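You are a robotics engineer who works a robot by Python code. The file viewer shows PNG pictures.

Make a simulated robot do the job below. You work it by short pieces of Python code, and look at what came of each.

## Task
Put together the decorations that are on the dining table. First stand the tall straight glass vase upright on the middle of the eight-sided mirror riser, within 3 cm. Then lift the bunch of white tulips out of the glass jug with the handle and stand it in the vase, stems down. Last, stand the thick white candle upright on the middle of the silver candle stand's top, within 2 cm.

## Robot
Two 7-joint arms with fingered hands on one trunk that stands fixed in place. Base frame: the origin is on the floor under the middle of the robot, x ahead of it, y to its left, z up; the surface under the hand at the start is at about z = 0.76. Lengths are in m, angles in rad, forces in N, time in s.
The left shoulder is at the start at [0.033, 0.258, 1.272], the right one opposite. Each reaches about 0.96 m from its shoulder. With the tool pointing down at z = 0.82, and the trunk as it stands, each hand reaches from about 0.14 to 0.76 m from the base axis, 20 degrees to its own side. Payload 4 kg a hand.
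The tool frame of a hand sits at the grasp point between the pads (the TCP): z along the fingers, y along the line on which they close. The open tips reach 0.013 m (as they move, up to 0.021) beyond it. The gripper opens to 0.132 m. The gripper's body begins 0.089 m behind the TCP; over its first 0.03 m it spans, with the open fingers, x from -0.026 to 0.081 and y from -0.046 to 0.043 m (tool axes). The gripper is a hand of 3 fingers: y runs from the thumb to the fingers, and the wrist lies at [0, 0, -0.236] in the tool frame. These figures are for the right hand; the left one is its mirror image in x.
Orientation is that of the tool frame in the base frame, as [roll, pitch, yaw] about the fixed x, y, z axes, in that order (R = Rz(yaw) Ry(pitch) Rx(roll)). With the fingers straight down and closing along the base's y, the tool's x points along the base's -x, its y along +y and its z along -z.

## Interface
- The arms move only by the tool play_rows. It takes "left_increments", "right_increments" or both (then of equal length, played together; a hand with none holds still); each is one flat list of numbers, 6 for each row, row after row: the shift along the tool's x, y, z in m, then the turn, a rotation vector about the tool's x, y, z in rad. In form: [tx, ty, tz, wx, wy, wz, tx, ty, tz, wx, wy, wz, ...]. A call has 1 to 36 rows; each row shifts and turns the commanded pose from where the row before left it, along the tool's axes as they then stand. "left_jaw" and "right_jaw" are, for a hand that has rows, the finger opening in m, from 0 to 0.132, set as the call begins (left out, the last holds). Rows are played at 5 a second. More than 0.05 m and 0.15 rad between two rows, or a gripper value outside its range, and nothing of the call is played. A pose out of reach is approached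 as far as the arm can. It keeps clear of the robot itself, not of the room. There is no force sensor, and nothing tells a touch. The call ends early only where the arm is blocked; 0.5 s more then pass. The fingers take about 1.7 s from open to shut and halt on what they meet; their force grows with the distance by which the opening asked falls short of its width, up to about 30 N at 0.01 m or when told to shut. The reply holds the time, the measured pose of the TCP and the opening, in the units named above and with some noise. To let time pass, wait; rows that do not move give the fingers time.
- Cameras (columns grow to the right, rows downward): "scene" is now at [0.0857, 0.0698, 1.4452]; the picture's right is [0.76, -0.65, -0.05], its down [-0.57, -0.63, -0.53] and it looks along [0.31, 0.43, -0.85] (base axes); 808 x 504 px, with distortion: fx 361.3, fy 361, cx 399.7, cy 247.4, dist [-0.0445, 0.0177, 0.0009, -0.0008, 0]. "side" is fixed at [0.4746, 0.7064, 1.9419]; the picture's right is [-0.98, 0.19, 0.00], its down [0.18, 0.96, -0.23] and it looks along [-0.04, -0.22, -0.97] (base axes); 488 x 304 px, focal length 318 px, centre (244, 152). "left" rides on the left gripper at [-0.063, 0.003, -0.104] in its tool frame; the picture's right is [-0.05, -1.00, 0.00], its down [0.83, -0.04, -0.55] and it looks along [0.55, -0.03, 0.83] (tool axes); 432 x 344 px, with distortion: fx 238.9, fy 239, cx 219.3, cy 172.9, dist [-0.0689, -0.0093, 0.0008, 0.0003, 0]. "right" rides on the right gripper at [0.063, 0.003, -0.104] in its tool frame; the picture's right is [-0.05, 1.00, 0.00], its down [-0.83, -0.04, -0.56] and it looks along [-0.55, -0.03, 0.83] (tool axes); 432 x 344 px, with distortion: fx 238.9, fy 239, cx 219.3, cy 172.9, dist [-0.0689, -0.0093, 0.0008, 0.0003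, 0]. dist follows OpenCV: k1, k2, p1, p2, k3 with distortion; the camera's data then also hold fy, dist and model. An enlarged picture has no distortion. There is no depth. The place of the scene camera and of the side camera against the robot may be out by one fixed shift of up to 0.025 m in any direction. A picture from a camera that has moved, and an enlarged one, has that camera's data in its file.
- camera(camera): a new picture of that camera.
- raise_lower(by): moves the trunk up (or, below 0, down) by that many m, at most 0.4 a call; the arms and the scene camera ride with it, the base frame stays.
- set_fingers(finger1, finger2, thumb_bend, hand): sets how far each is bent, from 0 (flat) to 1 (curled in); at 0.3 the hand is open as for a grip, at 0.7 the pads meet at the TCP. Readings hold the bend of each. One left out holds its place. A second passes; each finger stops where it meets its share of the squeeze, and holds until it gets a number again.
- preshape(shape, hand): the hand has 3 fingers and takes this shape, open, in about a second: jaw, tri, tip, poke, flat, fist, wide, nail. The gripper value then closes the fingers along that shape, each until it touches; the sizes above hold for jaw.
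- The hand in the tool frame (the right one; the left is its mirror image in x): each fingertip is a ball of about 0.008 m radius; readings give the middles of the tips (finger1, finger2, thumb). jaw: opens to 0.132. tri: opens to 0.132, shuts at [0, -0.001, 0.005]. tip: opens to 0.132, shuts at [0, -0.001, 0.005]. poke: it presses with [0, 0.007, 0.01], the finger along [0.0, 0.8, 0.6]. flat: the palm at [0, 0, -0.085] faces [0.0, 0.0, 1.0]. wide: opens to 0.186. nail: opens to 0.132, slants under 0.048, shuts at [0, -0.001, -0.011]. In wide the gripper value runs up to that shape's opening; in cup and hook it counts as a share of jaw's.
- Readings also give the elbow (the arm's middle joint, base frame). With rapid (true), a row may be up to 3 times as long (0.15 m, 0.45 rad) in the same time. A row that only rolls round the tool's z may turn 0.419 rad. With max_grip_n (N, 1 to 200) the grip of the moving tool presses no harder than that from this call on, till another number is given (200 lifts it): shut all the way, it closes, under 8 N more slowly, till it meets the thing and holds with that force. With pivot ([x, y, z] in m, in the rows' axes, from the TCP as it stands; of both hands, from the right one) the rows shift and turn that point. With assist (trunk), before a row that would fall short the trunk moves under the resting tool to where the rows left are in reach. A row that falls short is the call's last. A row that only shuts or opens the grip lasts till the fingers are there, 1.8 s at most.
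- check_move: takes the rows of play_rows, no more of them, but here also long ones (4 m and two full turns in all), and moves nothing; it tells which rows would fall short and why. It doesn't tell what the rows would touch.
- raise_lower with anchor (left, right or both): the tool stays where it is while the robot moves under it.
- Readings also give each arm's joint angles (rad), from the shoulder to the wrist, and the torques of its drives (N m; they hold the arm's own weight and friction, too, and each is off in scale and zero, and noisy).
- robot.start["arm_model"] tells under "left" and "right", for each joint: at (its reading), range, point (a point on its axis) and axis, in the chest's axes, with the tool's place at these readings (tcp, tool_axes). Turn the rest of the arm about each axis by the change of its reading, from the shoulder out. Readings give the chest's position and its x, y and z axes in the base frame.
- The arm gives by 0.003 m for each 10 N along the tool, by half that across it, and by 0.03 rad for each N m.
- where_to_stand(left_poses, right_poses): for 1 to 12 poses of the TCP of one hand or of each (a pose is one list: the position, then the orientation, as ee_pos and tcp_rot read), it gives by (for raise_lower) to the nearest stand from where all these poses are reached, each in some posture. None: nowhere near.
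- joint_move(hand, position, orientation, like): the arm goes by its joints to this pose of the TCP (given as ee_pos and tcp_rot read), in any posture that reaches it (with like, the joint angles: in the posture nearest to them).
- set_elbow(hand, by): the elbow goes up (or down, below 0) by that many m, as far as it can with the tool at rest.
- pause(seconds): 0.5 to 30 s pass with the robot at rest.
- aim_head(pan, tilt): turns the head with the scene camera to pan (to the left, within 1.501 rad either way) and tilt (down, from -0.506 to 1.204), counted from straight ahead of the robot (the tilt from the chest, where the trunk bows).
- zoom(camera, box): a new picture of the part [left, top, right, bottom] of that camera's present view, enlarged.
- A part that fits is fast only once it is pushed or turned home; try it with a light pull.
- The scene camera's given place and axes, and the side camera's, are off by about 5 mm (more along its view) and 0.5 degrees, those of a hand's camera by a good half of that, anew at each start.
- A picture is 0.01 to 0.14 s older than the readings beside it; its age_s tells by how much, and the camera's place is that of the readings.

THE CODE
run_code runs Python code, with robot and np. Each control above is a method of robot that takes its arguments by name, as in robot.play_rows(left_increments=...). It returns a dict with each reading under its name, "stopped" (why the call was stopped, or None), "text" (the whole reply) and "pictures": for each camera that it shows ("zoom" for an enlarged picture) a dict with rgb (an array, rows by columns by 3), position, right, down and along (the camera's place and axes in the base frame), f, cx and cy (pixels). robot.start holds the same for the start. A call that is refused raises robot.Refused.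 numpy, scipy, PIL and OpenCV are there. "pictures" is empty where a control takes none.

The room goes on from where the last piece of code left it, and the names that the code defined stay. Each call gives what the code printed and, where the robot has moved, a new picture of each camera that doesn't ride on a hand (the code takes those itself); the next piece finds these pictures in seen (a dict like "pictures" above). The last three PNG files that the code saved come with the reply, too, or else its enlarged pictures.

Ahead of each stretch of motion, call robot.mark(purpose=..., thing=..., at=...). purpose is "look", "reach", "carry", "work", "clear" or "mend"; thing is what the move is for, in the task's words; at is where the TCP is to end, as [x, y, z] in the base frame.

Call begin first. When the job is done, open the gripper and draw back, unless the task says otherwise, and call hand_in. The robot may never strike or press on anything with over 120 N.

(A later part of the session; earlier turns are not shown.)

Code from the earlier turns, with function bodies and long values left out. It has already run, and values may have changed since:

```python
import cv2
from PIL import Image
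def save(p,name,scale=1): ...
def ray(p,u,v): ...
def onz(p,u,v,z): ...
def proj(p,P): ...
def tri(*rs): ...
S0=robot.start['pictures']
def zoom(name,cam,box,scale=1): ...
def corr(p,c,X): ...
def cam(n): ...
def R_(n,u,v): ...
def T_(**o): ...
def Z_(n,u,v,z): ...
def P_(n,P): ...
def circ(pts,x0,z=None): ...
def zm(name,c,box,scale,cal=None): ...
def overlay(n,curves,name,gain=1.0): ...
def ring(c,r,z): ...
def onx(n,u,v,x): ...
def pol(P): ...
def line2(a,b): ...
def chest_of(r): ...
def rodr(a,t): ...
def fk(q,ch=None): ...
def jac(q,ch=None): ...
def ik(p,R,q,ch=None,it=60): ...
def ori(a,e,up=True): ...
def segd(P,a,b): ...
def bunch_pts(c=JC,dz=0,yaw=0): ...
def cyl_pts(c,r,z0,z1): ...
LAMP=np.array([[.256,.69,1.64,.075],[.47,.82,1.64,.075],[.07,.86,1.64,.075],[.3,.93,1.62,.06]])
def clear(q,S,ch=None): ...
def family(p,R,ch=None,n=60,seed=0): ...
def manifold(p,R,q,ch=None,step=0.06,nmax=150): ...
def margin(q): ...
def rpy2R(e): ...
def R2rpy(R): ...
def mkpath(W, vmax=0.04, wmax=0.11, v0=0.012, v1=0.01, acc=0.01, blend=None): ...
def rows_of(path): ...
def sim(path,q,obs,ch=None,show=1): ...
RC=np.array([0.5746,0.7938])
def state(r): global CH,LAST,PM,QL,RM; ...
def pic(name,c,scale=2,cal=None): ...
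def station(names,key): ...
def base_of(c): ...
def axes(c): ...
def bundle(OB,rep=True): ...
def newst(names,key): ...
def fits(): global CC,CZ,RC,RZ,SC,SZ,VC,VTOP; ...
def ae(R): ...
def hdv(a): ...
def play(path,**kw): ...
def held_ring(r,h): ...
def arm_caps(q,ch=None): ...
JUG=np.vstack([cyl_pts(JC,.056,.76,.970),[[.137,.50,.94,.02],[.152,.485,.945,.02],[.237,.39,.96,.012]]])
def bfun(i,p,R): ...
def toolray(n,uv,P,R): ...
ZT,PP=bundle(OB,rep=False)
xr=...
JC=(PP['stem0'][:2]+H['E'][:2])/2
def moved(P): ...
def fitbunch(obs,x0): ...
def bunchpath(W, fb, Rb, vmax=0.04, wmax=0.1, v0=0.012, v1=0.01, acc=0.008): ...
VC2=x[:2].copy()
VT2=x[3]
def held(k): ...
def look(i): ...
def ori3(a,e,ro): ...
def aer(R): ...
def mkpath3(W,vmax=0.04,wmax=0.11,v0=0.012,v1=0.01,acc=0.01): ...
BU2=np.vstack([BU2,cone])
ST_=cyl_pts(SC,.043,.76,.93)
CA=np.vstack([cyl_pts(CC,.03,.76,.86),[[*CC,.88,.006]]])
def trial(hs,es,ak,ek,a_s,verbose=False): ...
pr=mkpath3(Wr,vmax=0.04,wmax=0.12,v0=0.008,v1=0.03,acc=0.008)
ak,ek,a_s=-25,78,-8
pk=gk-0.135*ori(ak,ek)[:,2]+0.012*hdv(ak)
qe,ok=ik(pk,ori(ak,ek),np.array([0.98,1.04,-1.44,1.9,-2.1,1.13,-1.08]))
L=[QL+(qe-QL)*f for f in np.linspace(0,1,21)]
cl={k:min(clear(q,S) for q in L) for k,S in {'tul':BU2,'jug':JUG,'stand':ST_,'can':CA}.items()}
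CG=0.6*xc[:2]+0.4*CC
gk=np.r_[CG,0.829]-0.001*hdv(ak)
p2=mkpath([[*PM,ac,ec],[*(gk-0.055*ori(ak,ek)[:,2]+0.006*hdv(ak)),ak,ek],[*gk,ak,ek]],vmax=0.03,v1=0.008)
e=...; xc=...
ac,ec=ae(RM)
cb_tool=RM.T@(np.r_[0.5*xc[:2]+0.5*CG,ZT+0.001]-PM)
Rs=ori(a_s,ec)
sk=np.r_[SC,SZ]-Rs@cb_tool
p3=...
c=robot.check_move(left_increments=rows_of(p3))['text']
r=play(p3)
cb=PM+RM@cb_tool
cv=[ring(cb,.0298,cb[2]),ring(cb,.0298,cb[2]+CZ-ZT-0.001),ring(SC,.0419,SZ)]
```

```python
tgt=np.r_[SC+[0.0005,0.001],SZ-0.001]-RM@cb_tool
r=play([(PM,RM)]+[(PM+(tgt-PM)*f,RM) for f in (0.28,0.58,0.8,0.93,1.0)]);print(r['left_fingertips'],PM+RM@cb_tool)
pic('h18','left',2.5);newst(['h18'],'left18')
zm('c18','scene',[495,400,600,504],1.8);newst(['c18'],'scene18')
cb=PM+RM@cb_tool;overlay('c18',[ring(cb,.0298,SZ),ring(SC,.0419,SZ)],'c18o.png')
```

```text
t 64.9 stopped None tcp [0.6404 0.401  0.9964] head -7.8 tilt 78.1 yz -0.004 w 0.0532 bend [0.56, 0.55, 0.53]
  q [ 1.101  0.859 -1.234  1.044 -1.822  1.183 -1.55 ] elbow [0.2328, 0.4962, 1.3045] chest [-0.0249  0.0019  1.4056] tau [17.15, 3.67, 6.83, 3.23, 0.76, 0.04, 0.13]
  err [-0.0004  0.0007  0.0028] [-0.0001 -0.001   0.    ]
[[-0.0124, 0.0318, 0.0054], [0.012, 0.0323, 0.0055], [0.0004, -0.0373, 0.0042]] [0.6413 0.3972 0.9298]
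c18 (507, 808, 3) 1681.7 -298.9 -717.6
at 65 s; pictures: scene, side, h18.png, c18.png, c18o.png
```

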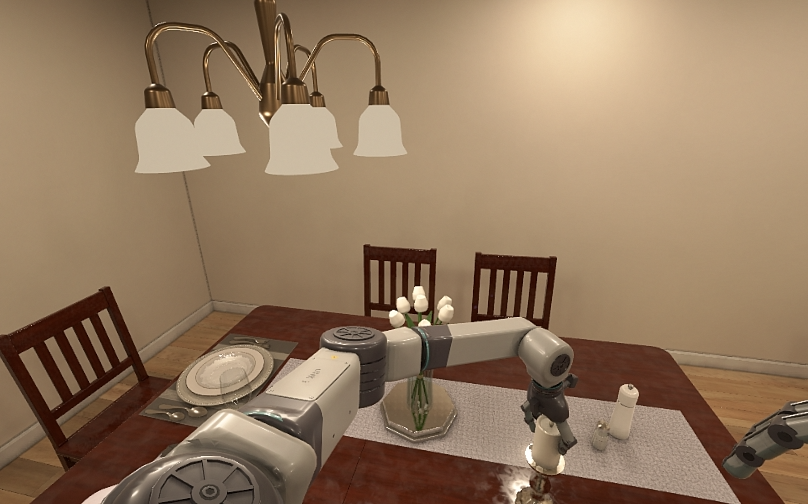

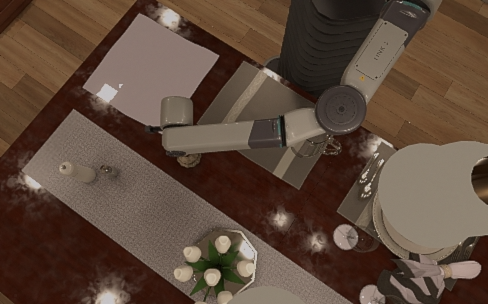

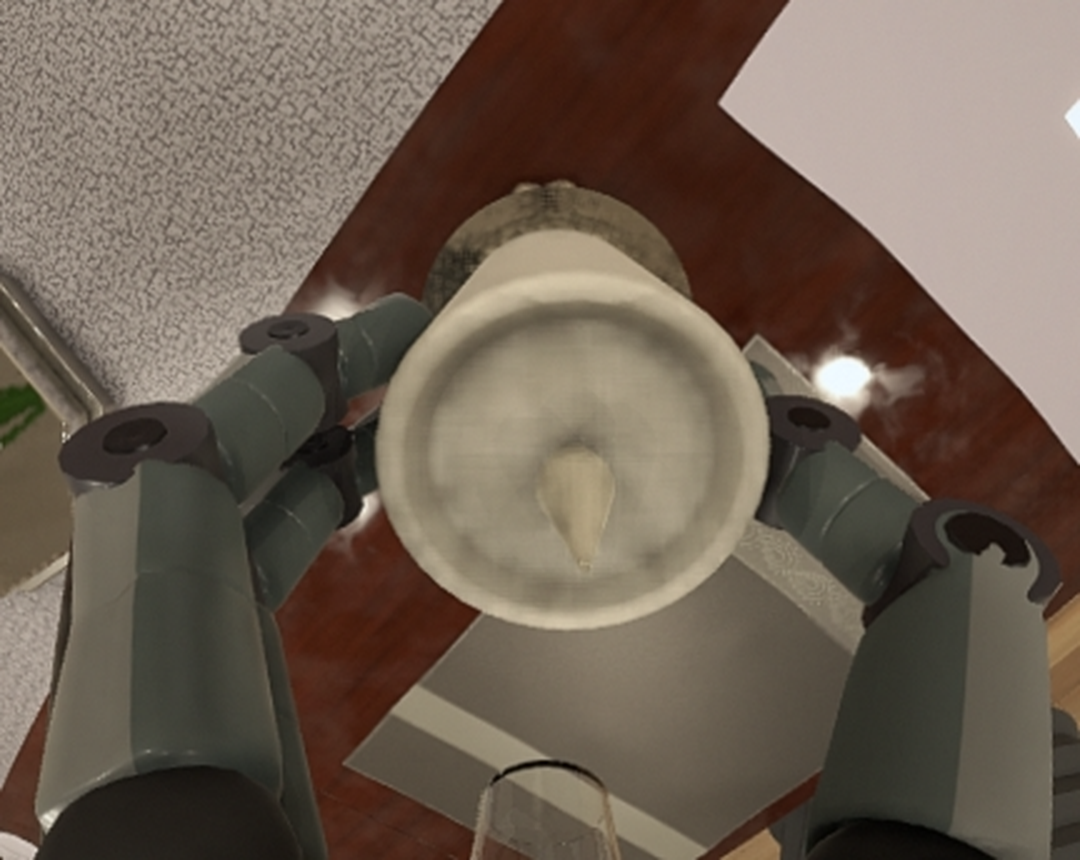

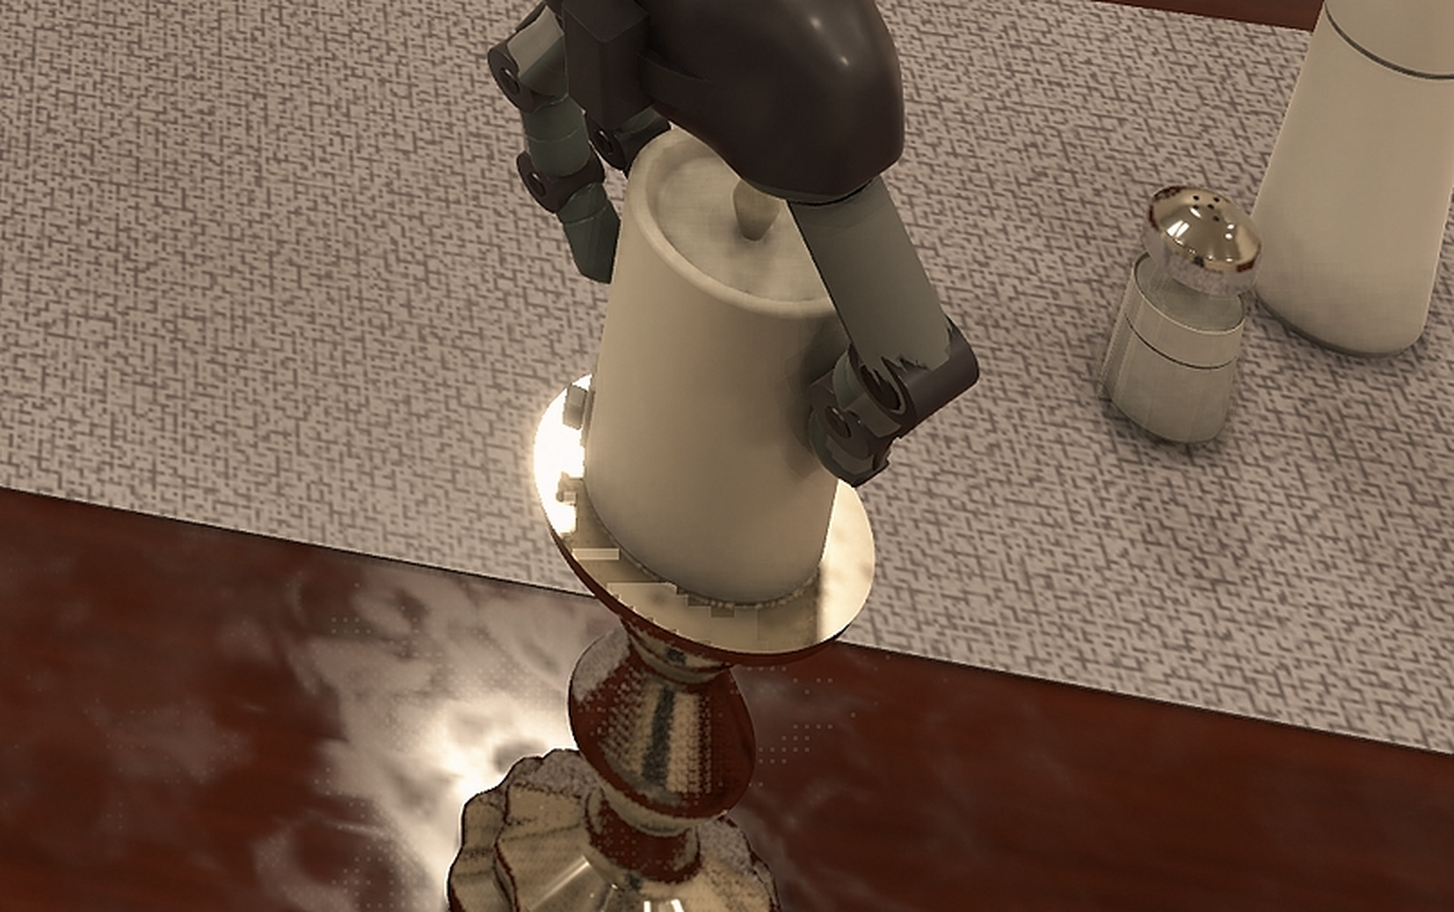

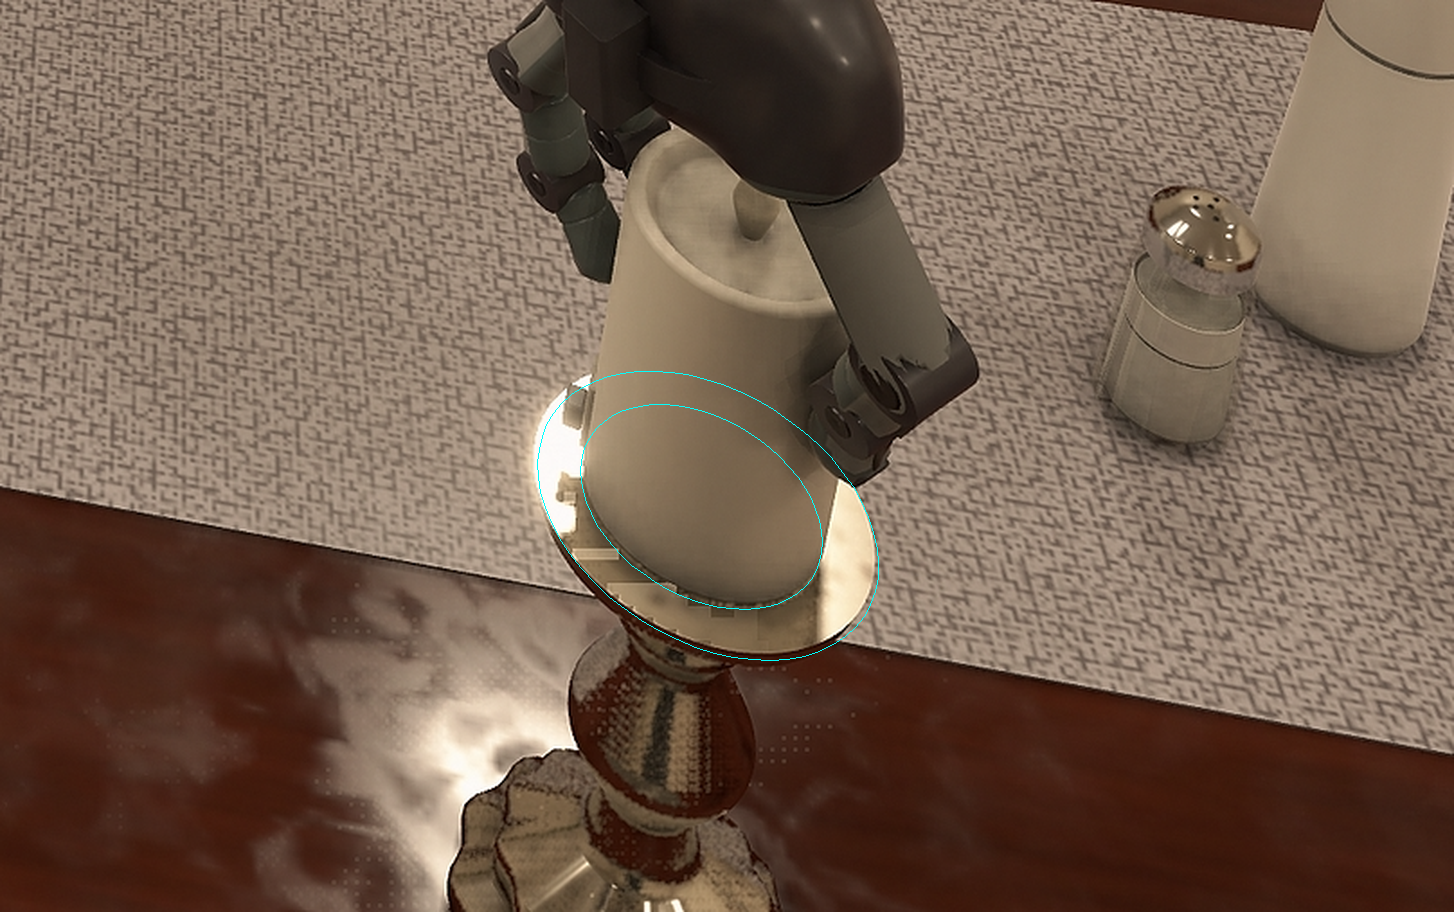

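```python
ac,ec=ae(RM);end=np.array([0.51,0.37,1.17])
robot.mark(purpose='clear',thing='thick white candle',at=[float(x) for x in end])
r=robot.play_rows(left_increments=[0]*6,left_jaw=0.132);state(r)
assert r['left_gripper_width']>0.12
p4=mkpath([[*PM,ac,ec],[*(PM-0.085*RM[:,2]),ac,ec],[*end,ac,ec]],vmax=0.04)
Q4=sim(p4,QL,{'tul':BU2,'lamp':LAMP},show=3)
r=play(p4)
zm('s19','side',[150,115,240,175],2.5)
zm('c19','scene',[350,270,600,504],1.8);newst(['c19'],'scene19')
zm('s19b','side',[170,200,300,304],2.5)
```

```text
t 66.6 stopped None tcp [0.6418 0.4003 0.9929] head -7.8 tilt 78.1 yz -0.003 w 0.132 bend [0.3, 0.3, 0.3]
  q [ 1.1    0.855 -1.236  1.037 -1.822  1.18  -1.552] elbow [0.2355, 0.4952, 1.3014] chest [-0.0258  0.004   1.4053] tau [20.63, 4.28, 8.43, 3.37, 0.89, -0.2, 0.11]
0 [0.642 0.4   0.993] True [ 1.1   0.84 -1.24  1.01 -1.82  1.18 -1.57] [0.24 0.49 1.3 ] {'tul': (0.203, 'fore'), 'lamp': (0.247, 'upper')}
3 [0.634 0.403 1.046] True [ 1.16  0.91 -1.22  1.12 -1.81  1.27 -1.53] [0.23 0.51 1.32] {'tul': (0.219, 'fore'), 'lamp': (0.222, 'upper')}
6 [0.582 0.393 1.131] True [ 1.22  1.08 -1.19  1.43 -1.78  1.41 -1.4 ] [0.19 0.55 1.35] {'tul': (0.231, 'f2b'), 'lamp': (0.183, 'upper')}
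9 [0.527 0.376 1.163] True [ 1.23  1.21 -1.17  1.66 -1.74  1.46 -1.28] [0.15 0.57 1.37] {'tul': (0.245, 'f2b'), 'lamp': (0.166, 'fore1')}
11 [0.51 0.37 1.17] True [ 1.23  1.24 -1.16  1.73 -1.73  1.47 -1.25] [0.14 0.57 1.37] {'tul': (0.253, 'f2b'), 'lamp': (0.161, 'fore1')}
t 69.2 stopped None tcp [0.5103 0.3697 1.1719] head -7.8 tilt 78.1 yz -0.003 w 0.132 bend [0.3, 0.3, 0.28]
  q [ 1.222  1.248 -1.141  1.745 -1.731  1.484 -1.237] elbow [0.1432, 0.5698, 1.3698] chest [-0.0258  0.0027  1.4048] tau [14.78, 2.53, 9.94, 1.69, 0.92, -0.12, 0.03]
  err [ 0.0003 -0.0003  0.0019] [-0.0025  0.0003  0.0004]
s19 (304, 488, 3) 1613.7 492.3 187.5
c19 (507, 808, 3) 761.4 240.4 -47.8
s19b (304, 488, 3) 931.0 270.3 -140.3
at 69 s; pictures: scene, side, s19.png, c19.png, s19b.png
```

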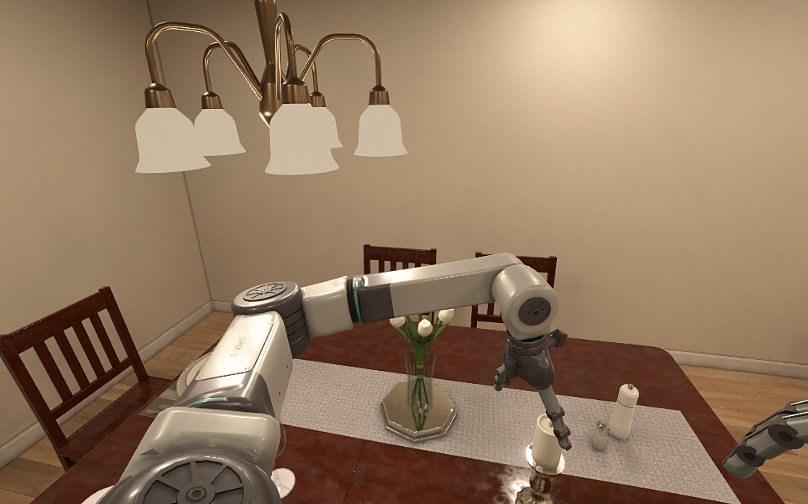

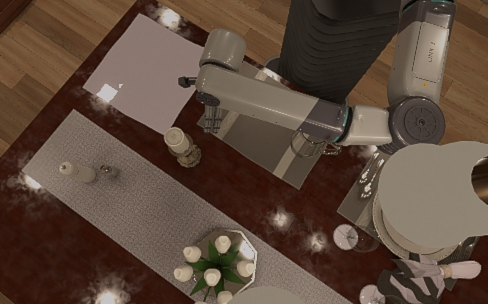

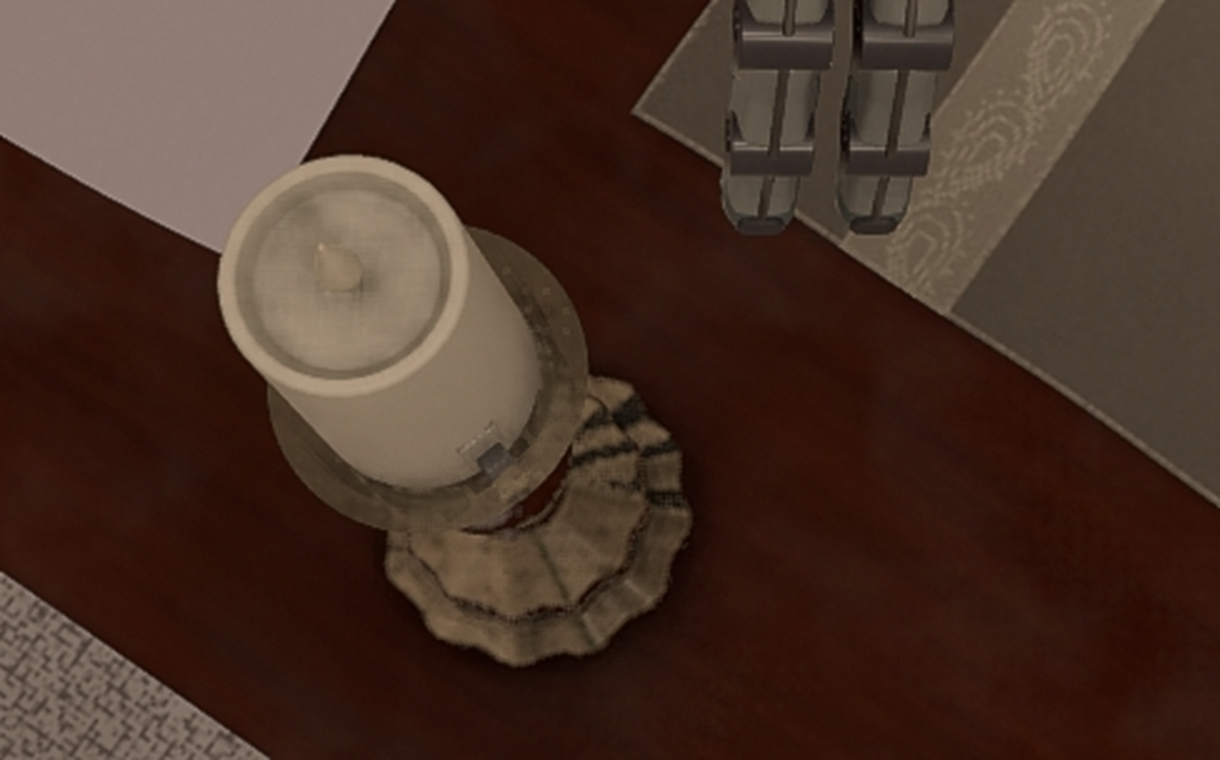

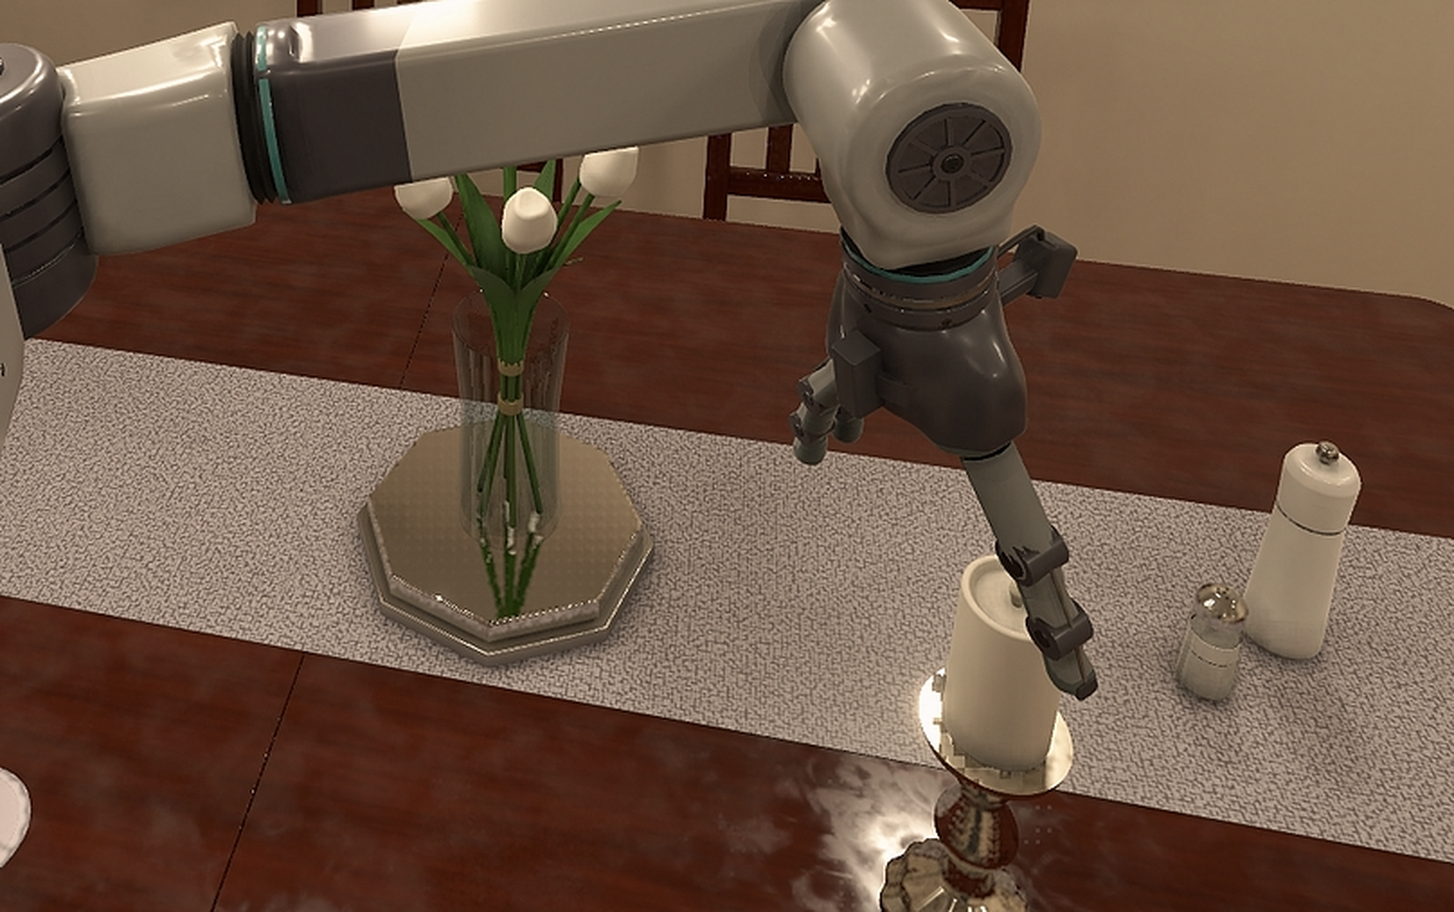

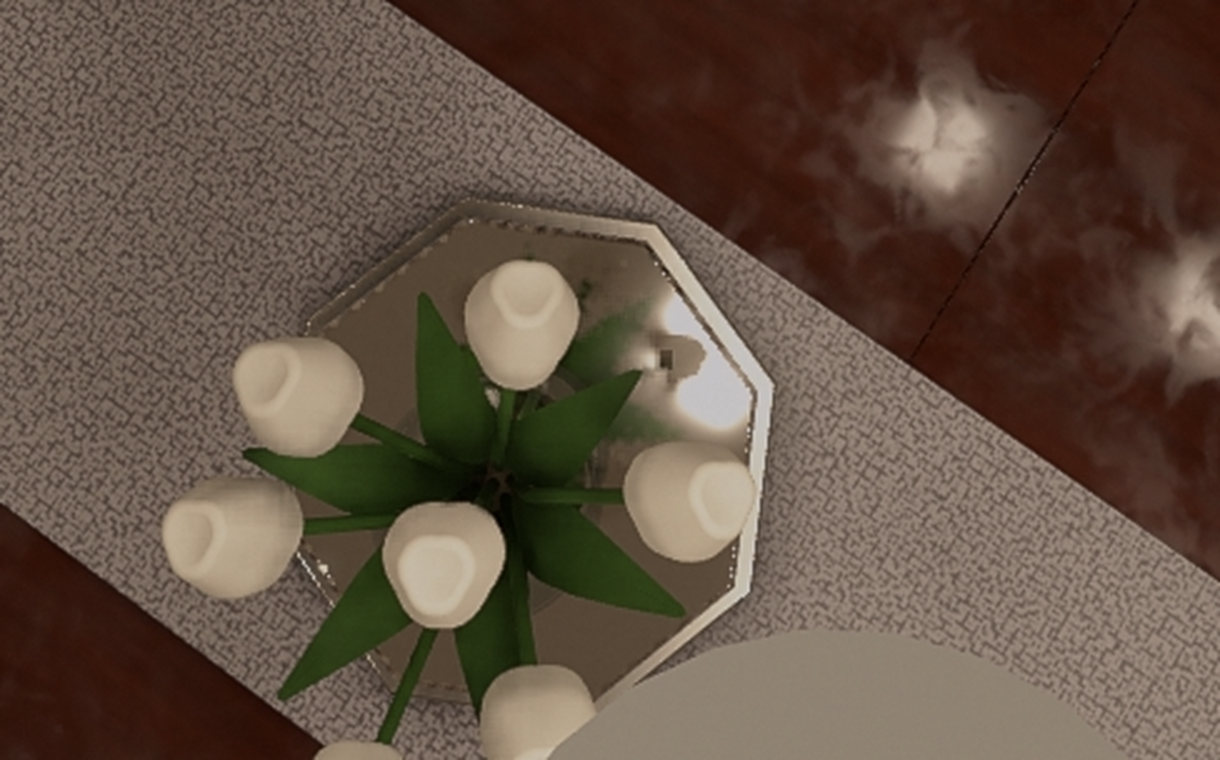

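```python
x,e=circ({'s19':[(218,285),(352,154),(469,270),(340,397),(255,190),(440,190),(430,360),(252,365)]},[.64,.39,.03,1.02],SZ+CZ-ZT-0.001);print('candle',x,e,'offset',np.linalg.norm(x[:2]-SC))
zm('c20','scene',[385,335,460,445],1.8,'scene19')
overlay('c20',[ring(VC2,.0458,VT2),ring(VC2,.0425,RZ),np.array([PP['ris%d'%(i%8)] for i in range(9)])],'c20.png')
print('vase offset',np.linalg.norm(VC2-RC))
zm('s20','side',[275,105,375,167],2.5);overlay('s20',[ring(xr[:2],xr[2],xr[3]),ring(JC,.0535,ZT)],'s20.png')
a=np.asarray(S0['side']['rgb']).astype(float);b=np.asarray(seen['side']['rgb']).astype(float)
Image.fromarray(np.clip(np.abs(cv2.GaussianBlur(a,(3,3),0)-cv2.GaussianBlur(b,(3,3),0))*5,0,255).astype(np.uint8)).resize((1220,760)).save('diff.png')
```

```text
candle [0.6425 0.3954 0.0302] 0.0004 offset 0.0013478872713054357
c20 (507, 808, 3) 1631.1 299.1 -396.6
vase offset 0.005140727692145819
s20 (304, 488, 3) 1554.3 -151.3 230.1
at 69 s; pictures: c20.png, s20.png, diff.png
```

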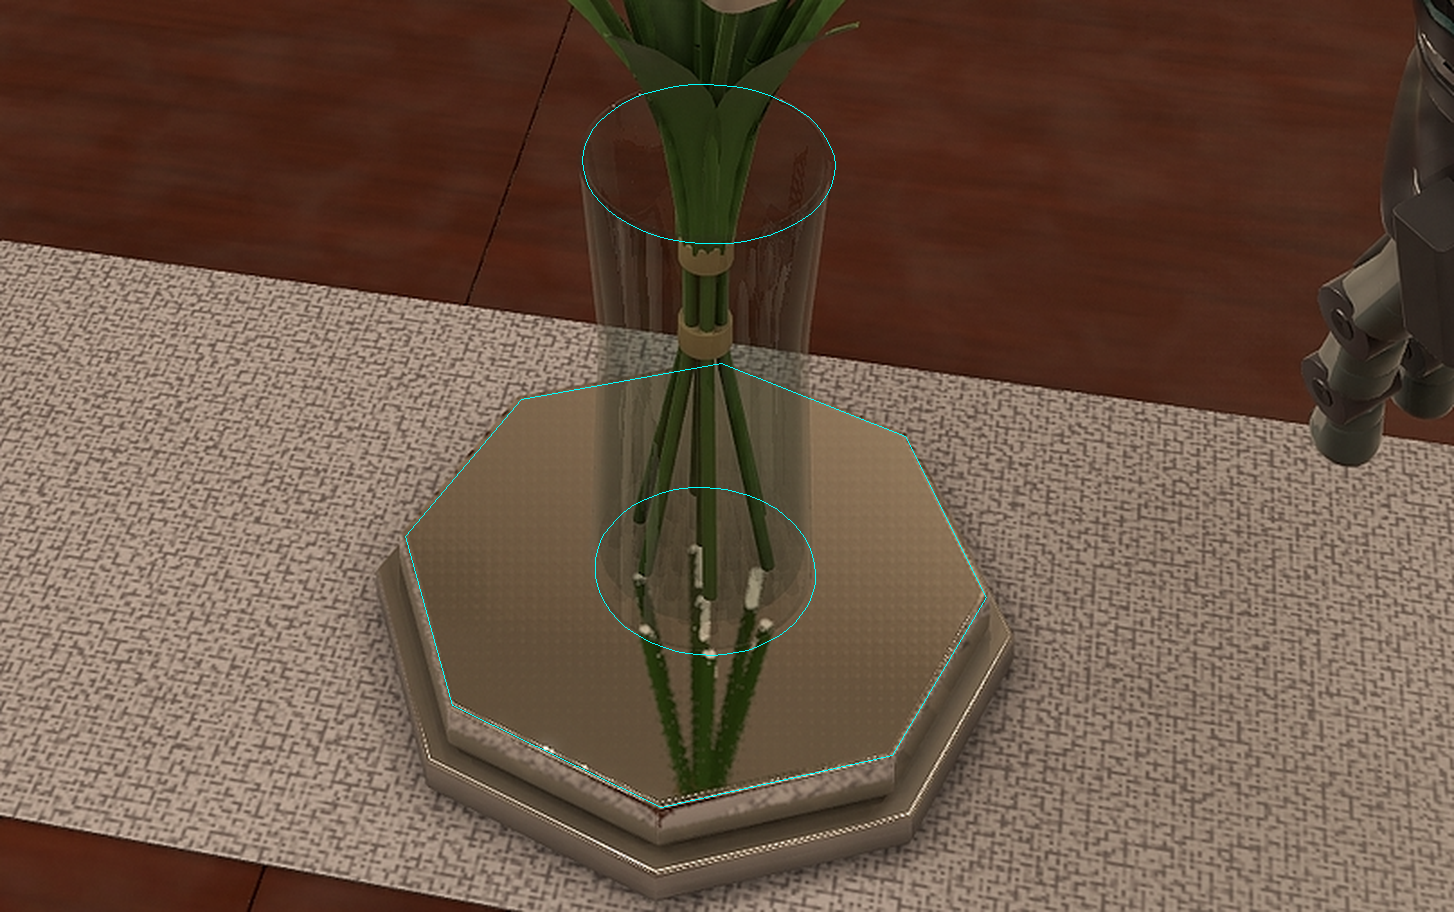

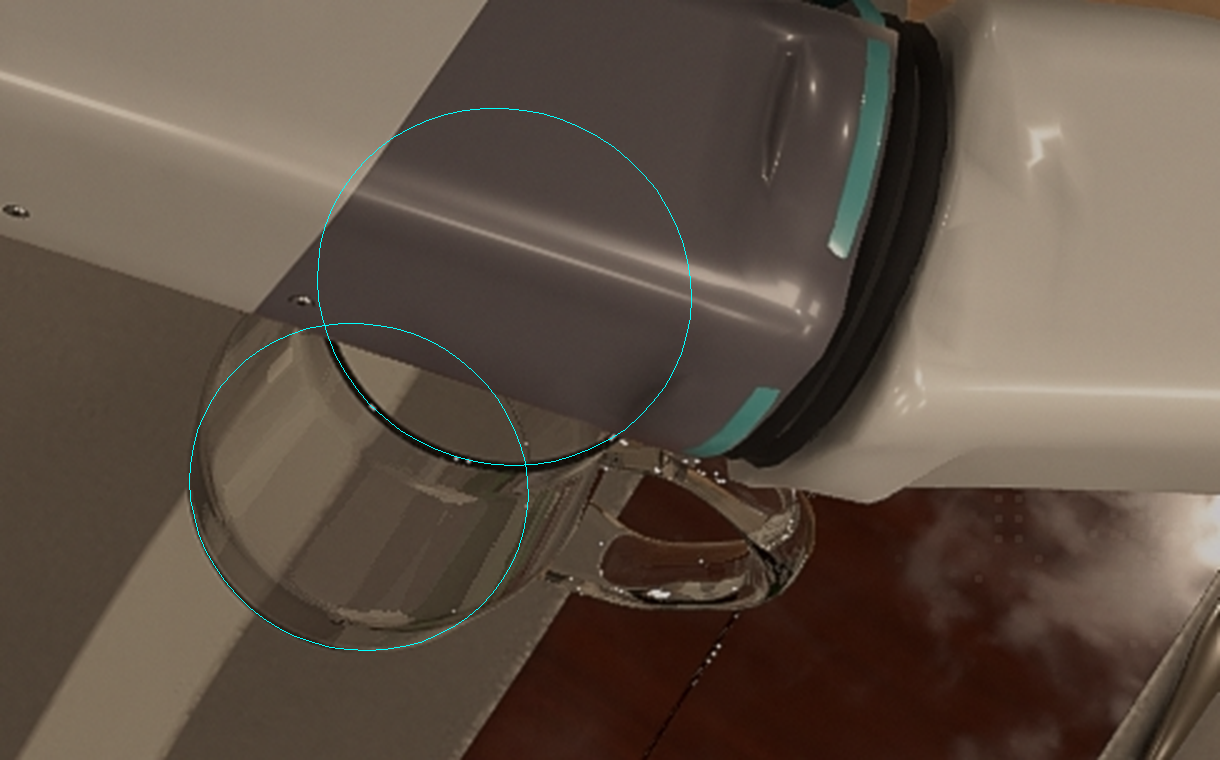

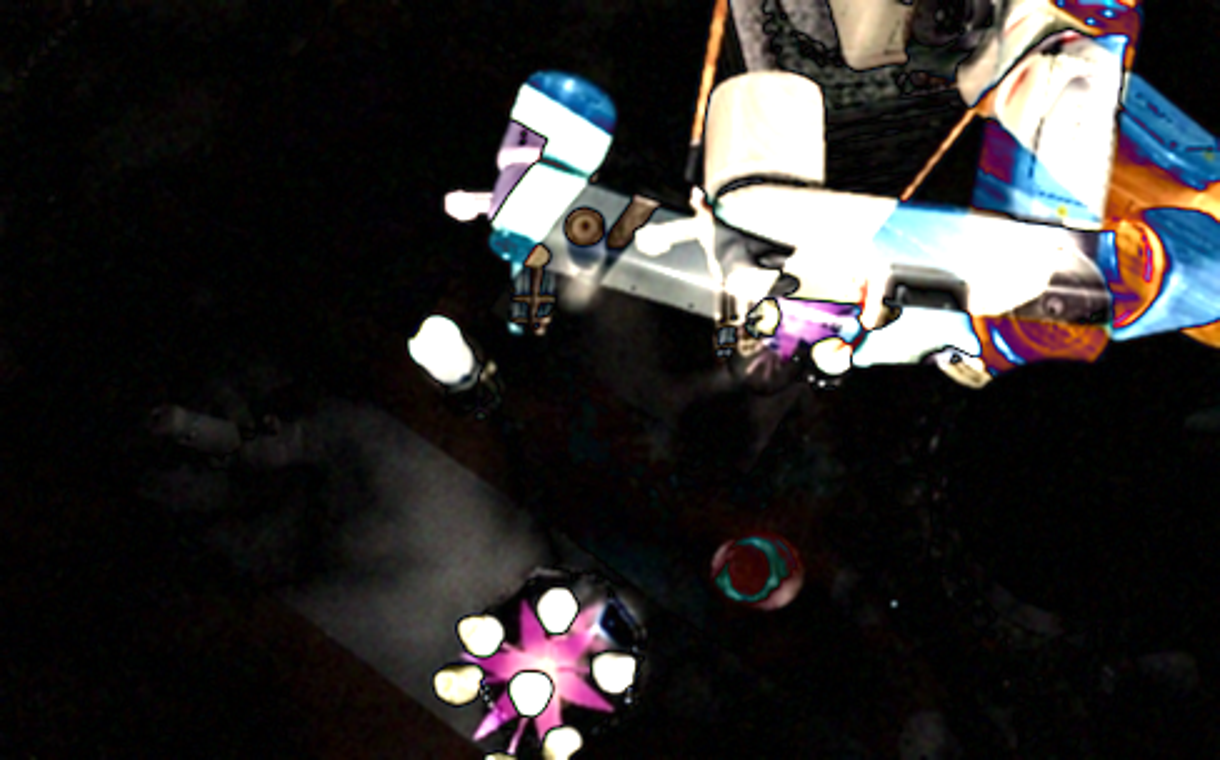

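Request:
hand_in()

```text
Handed in.
```

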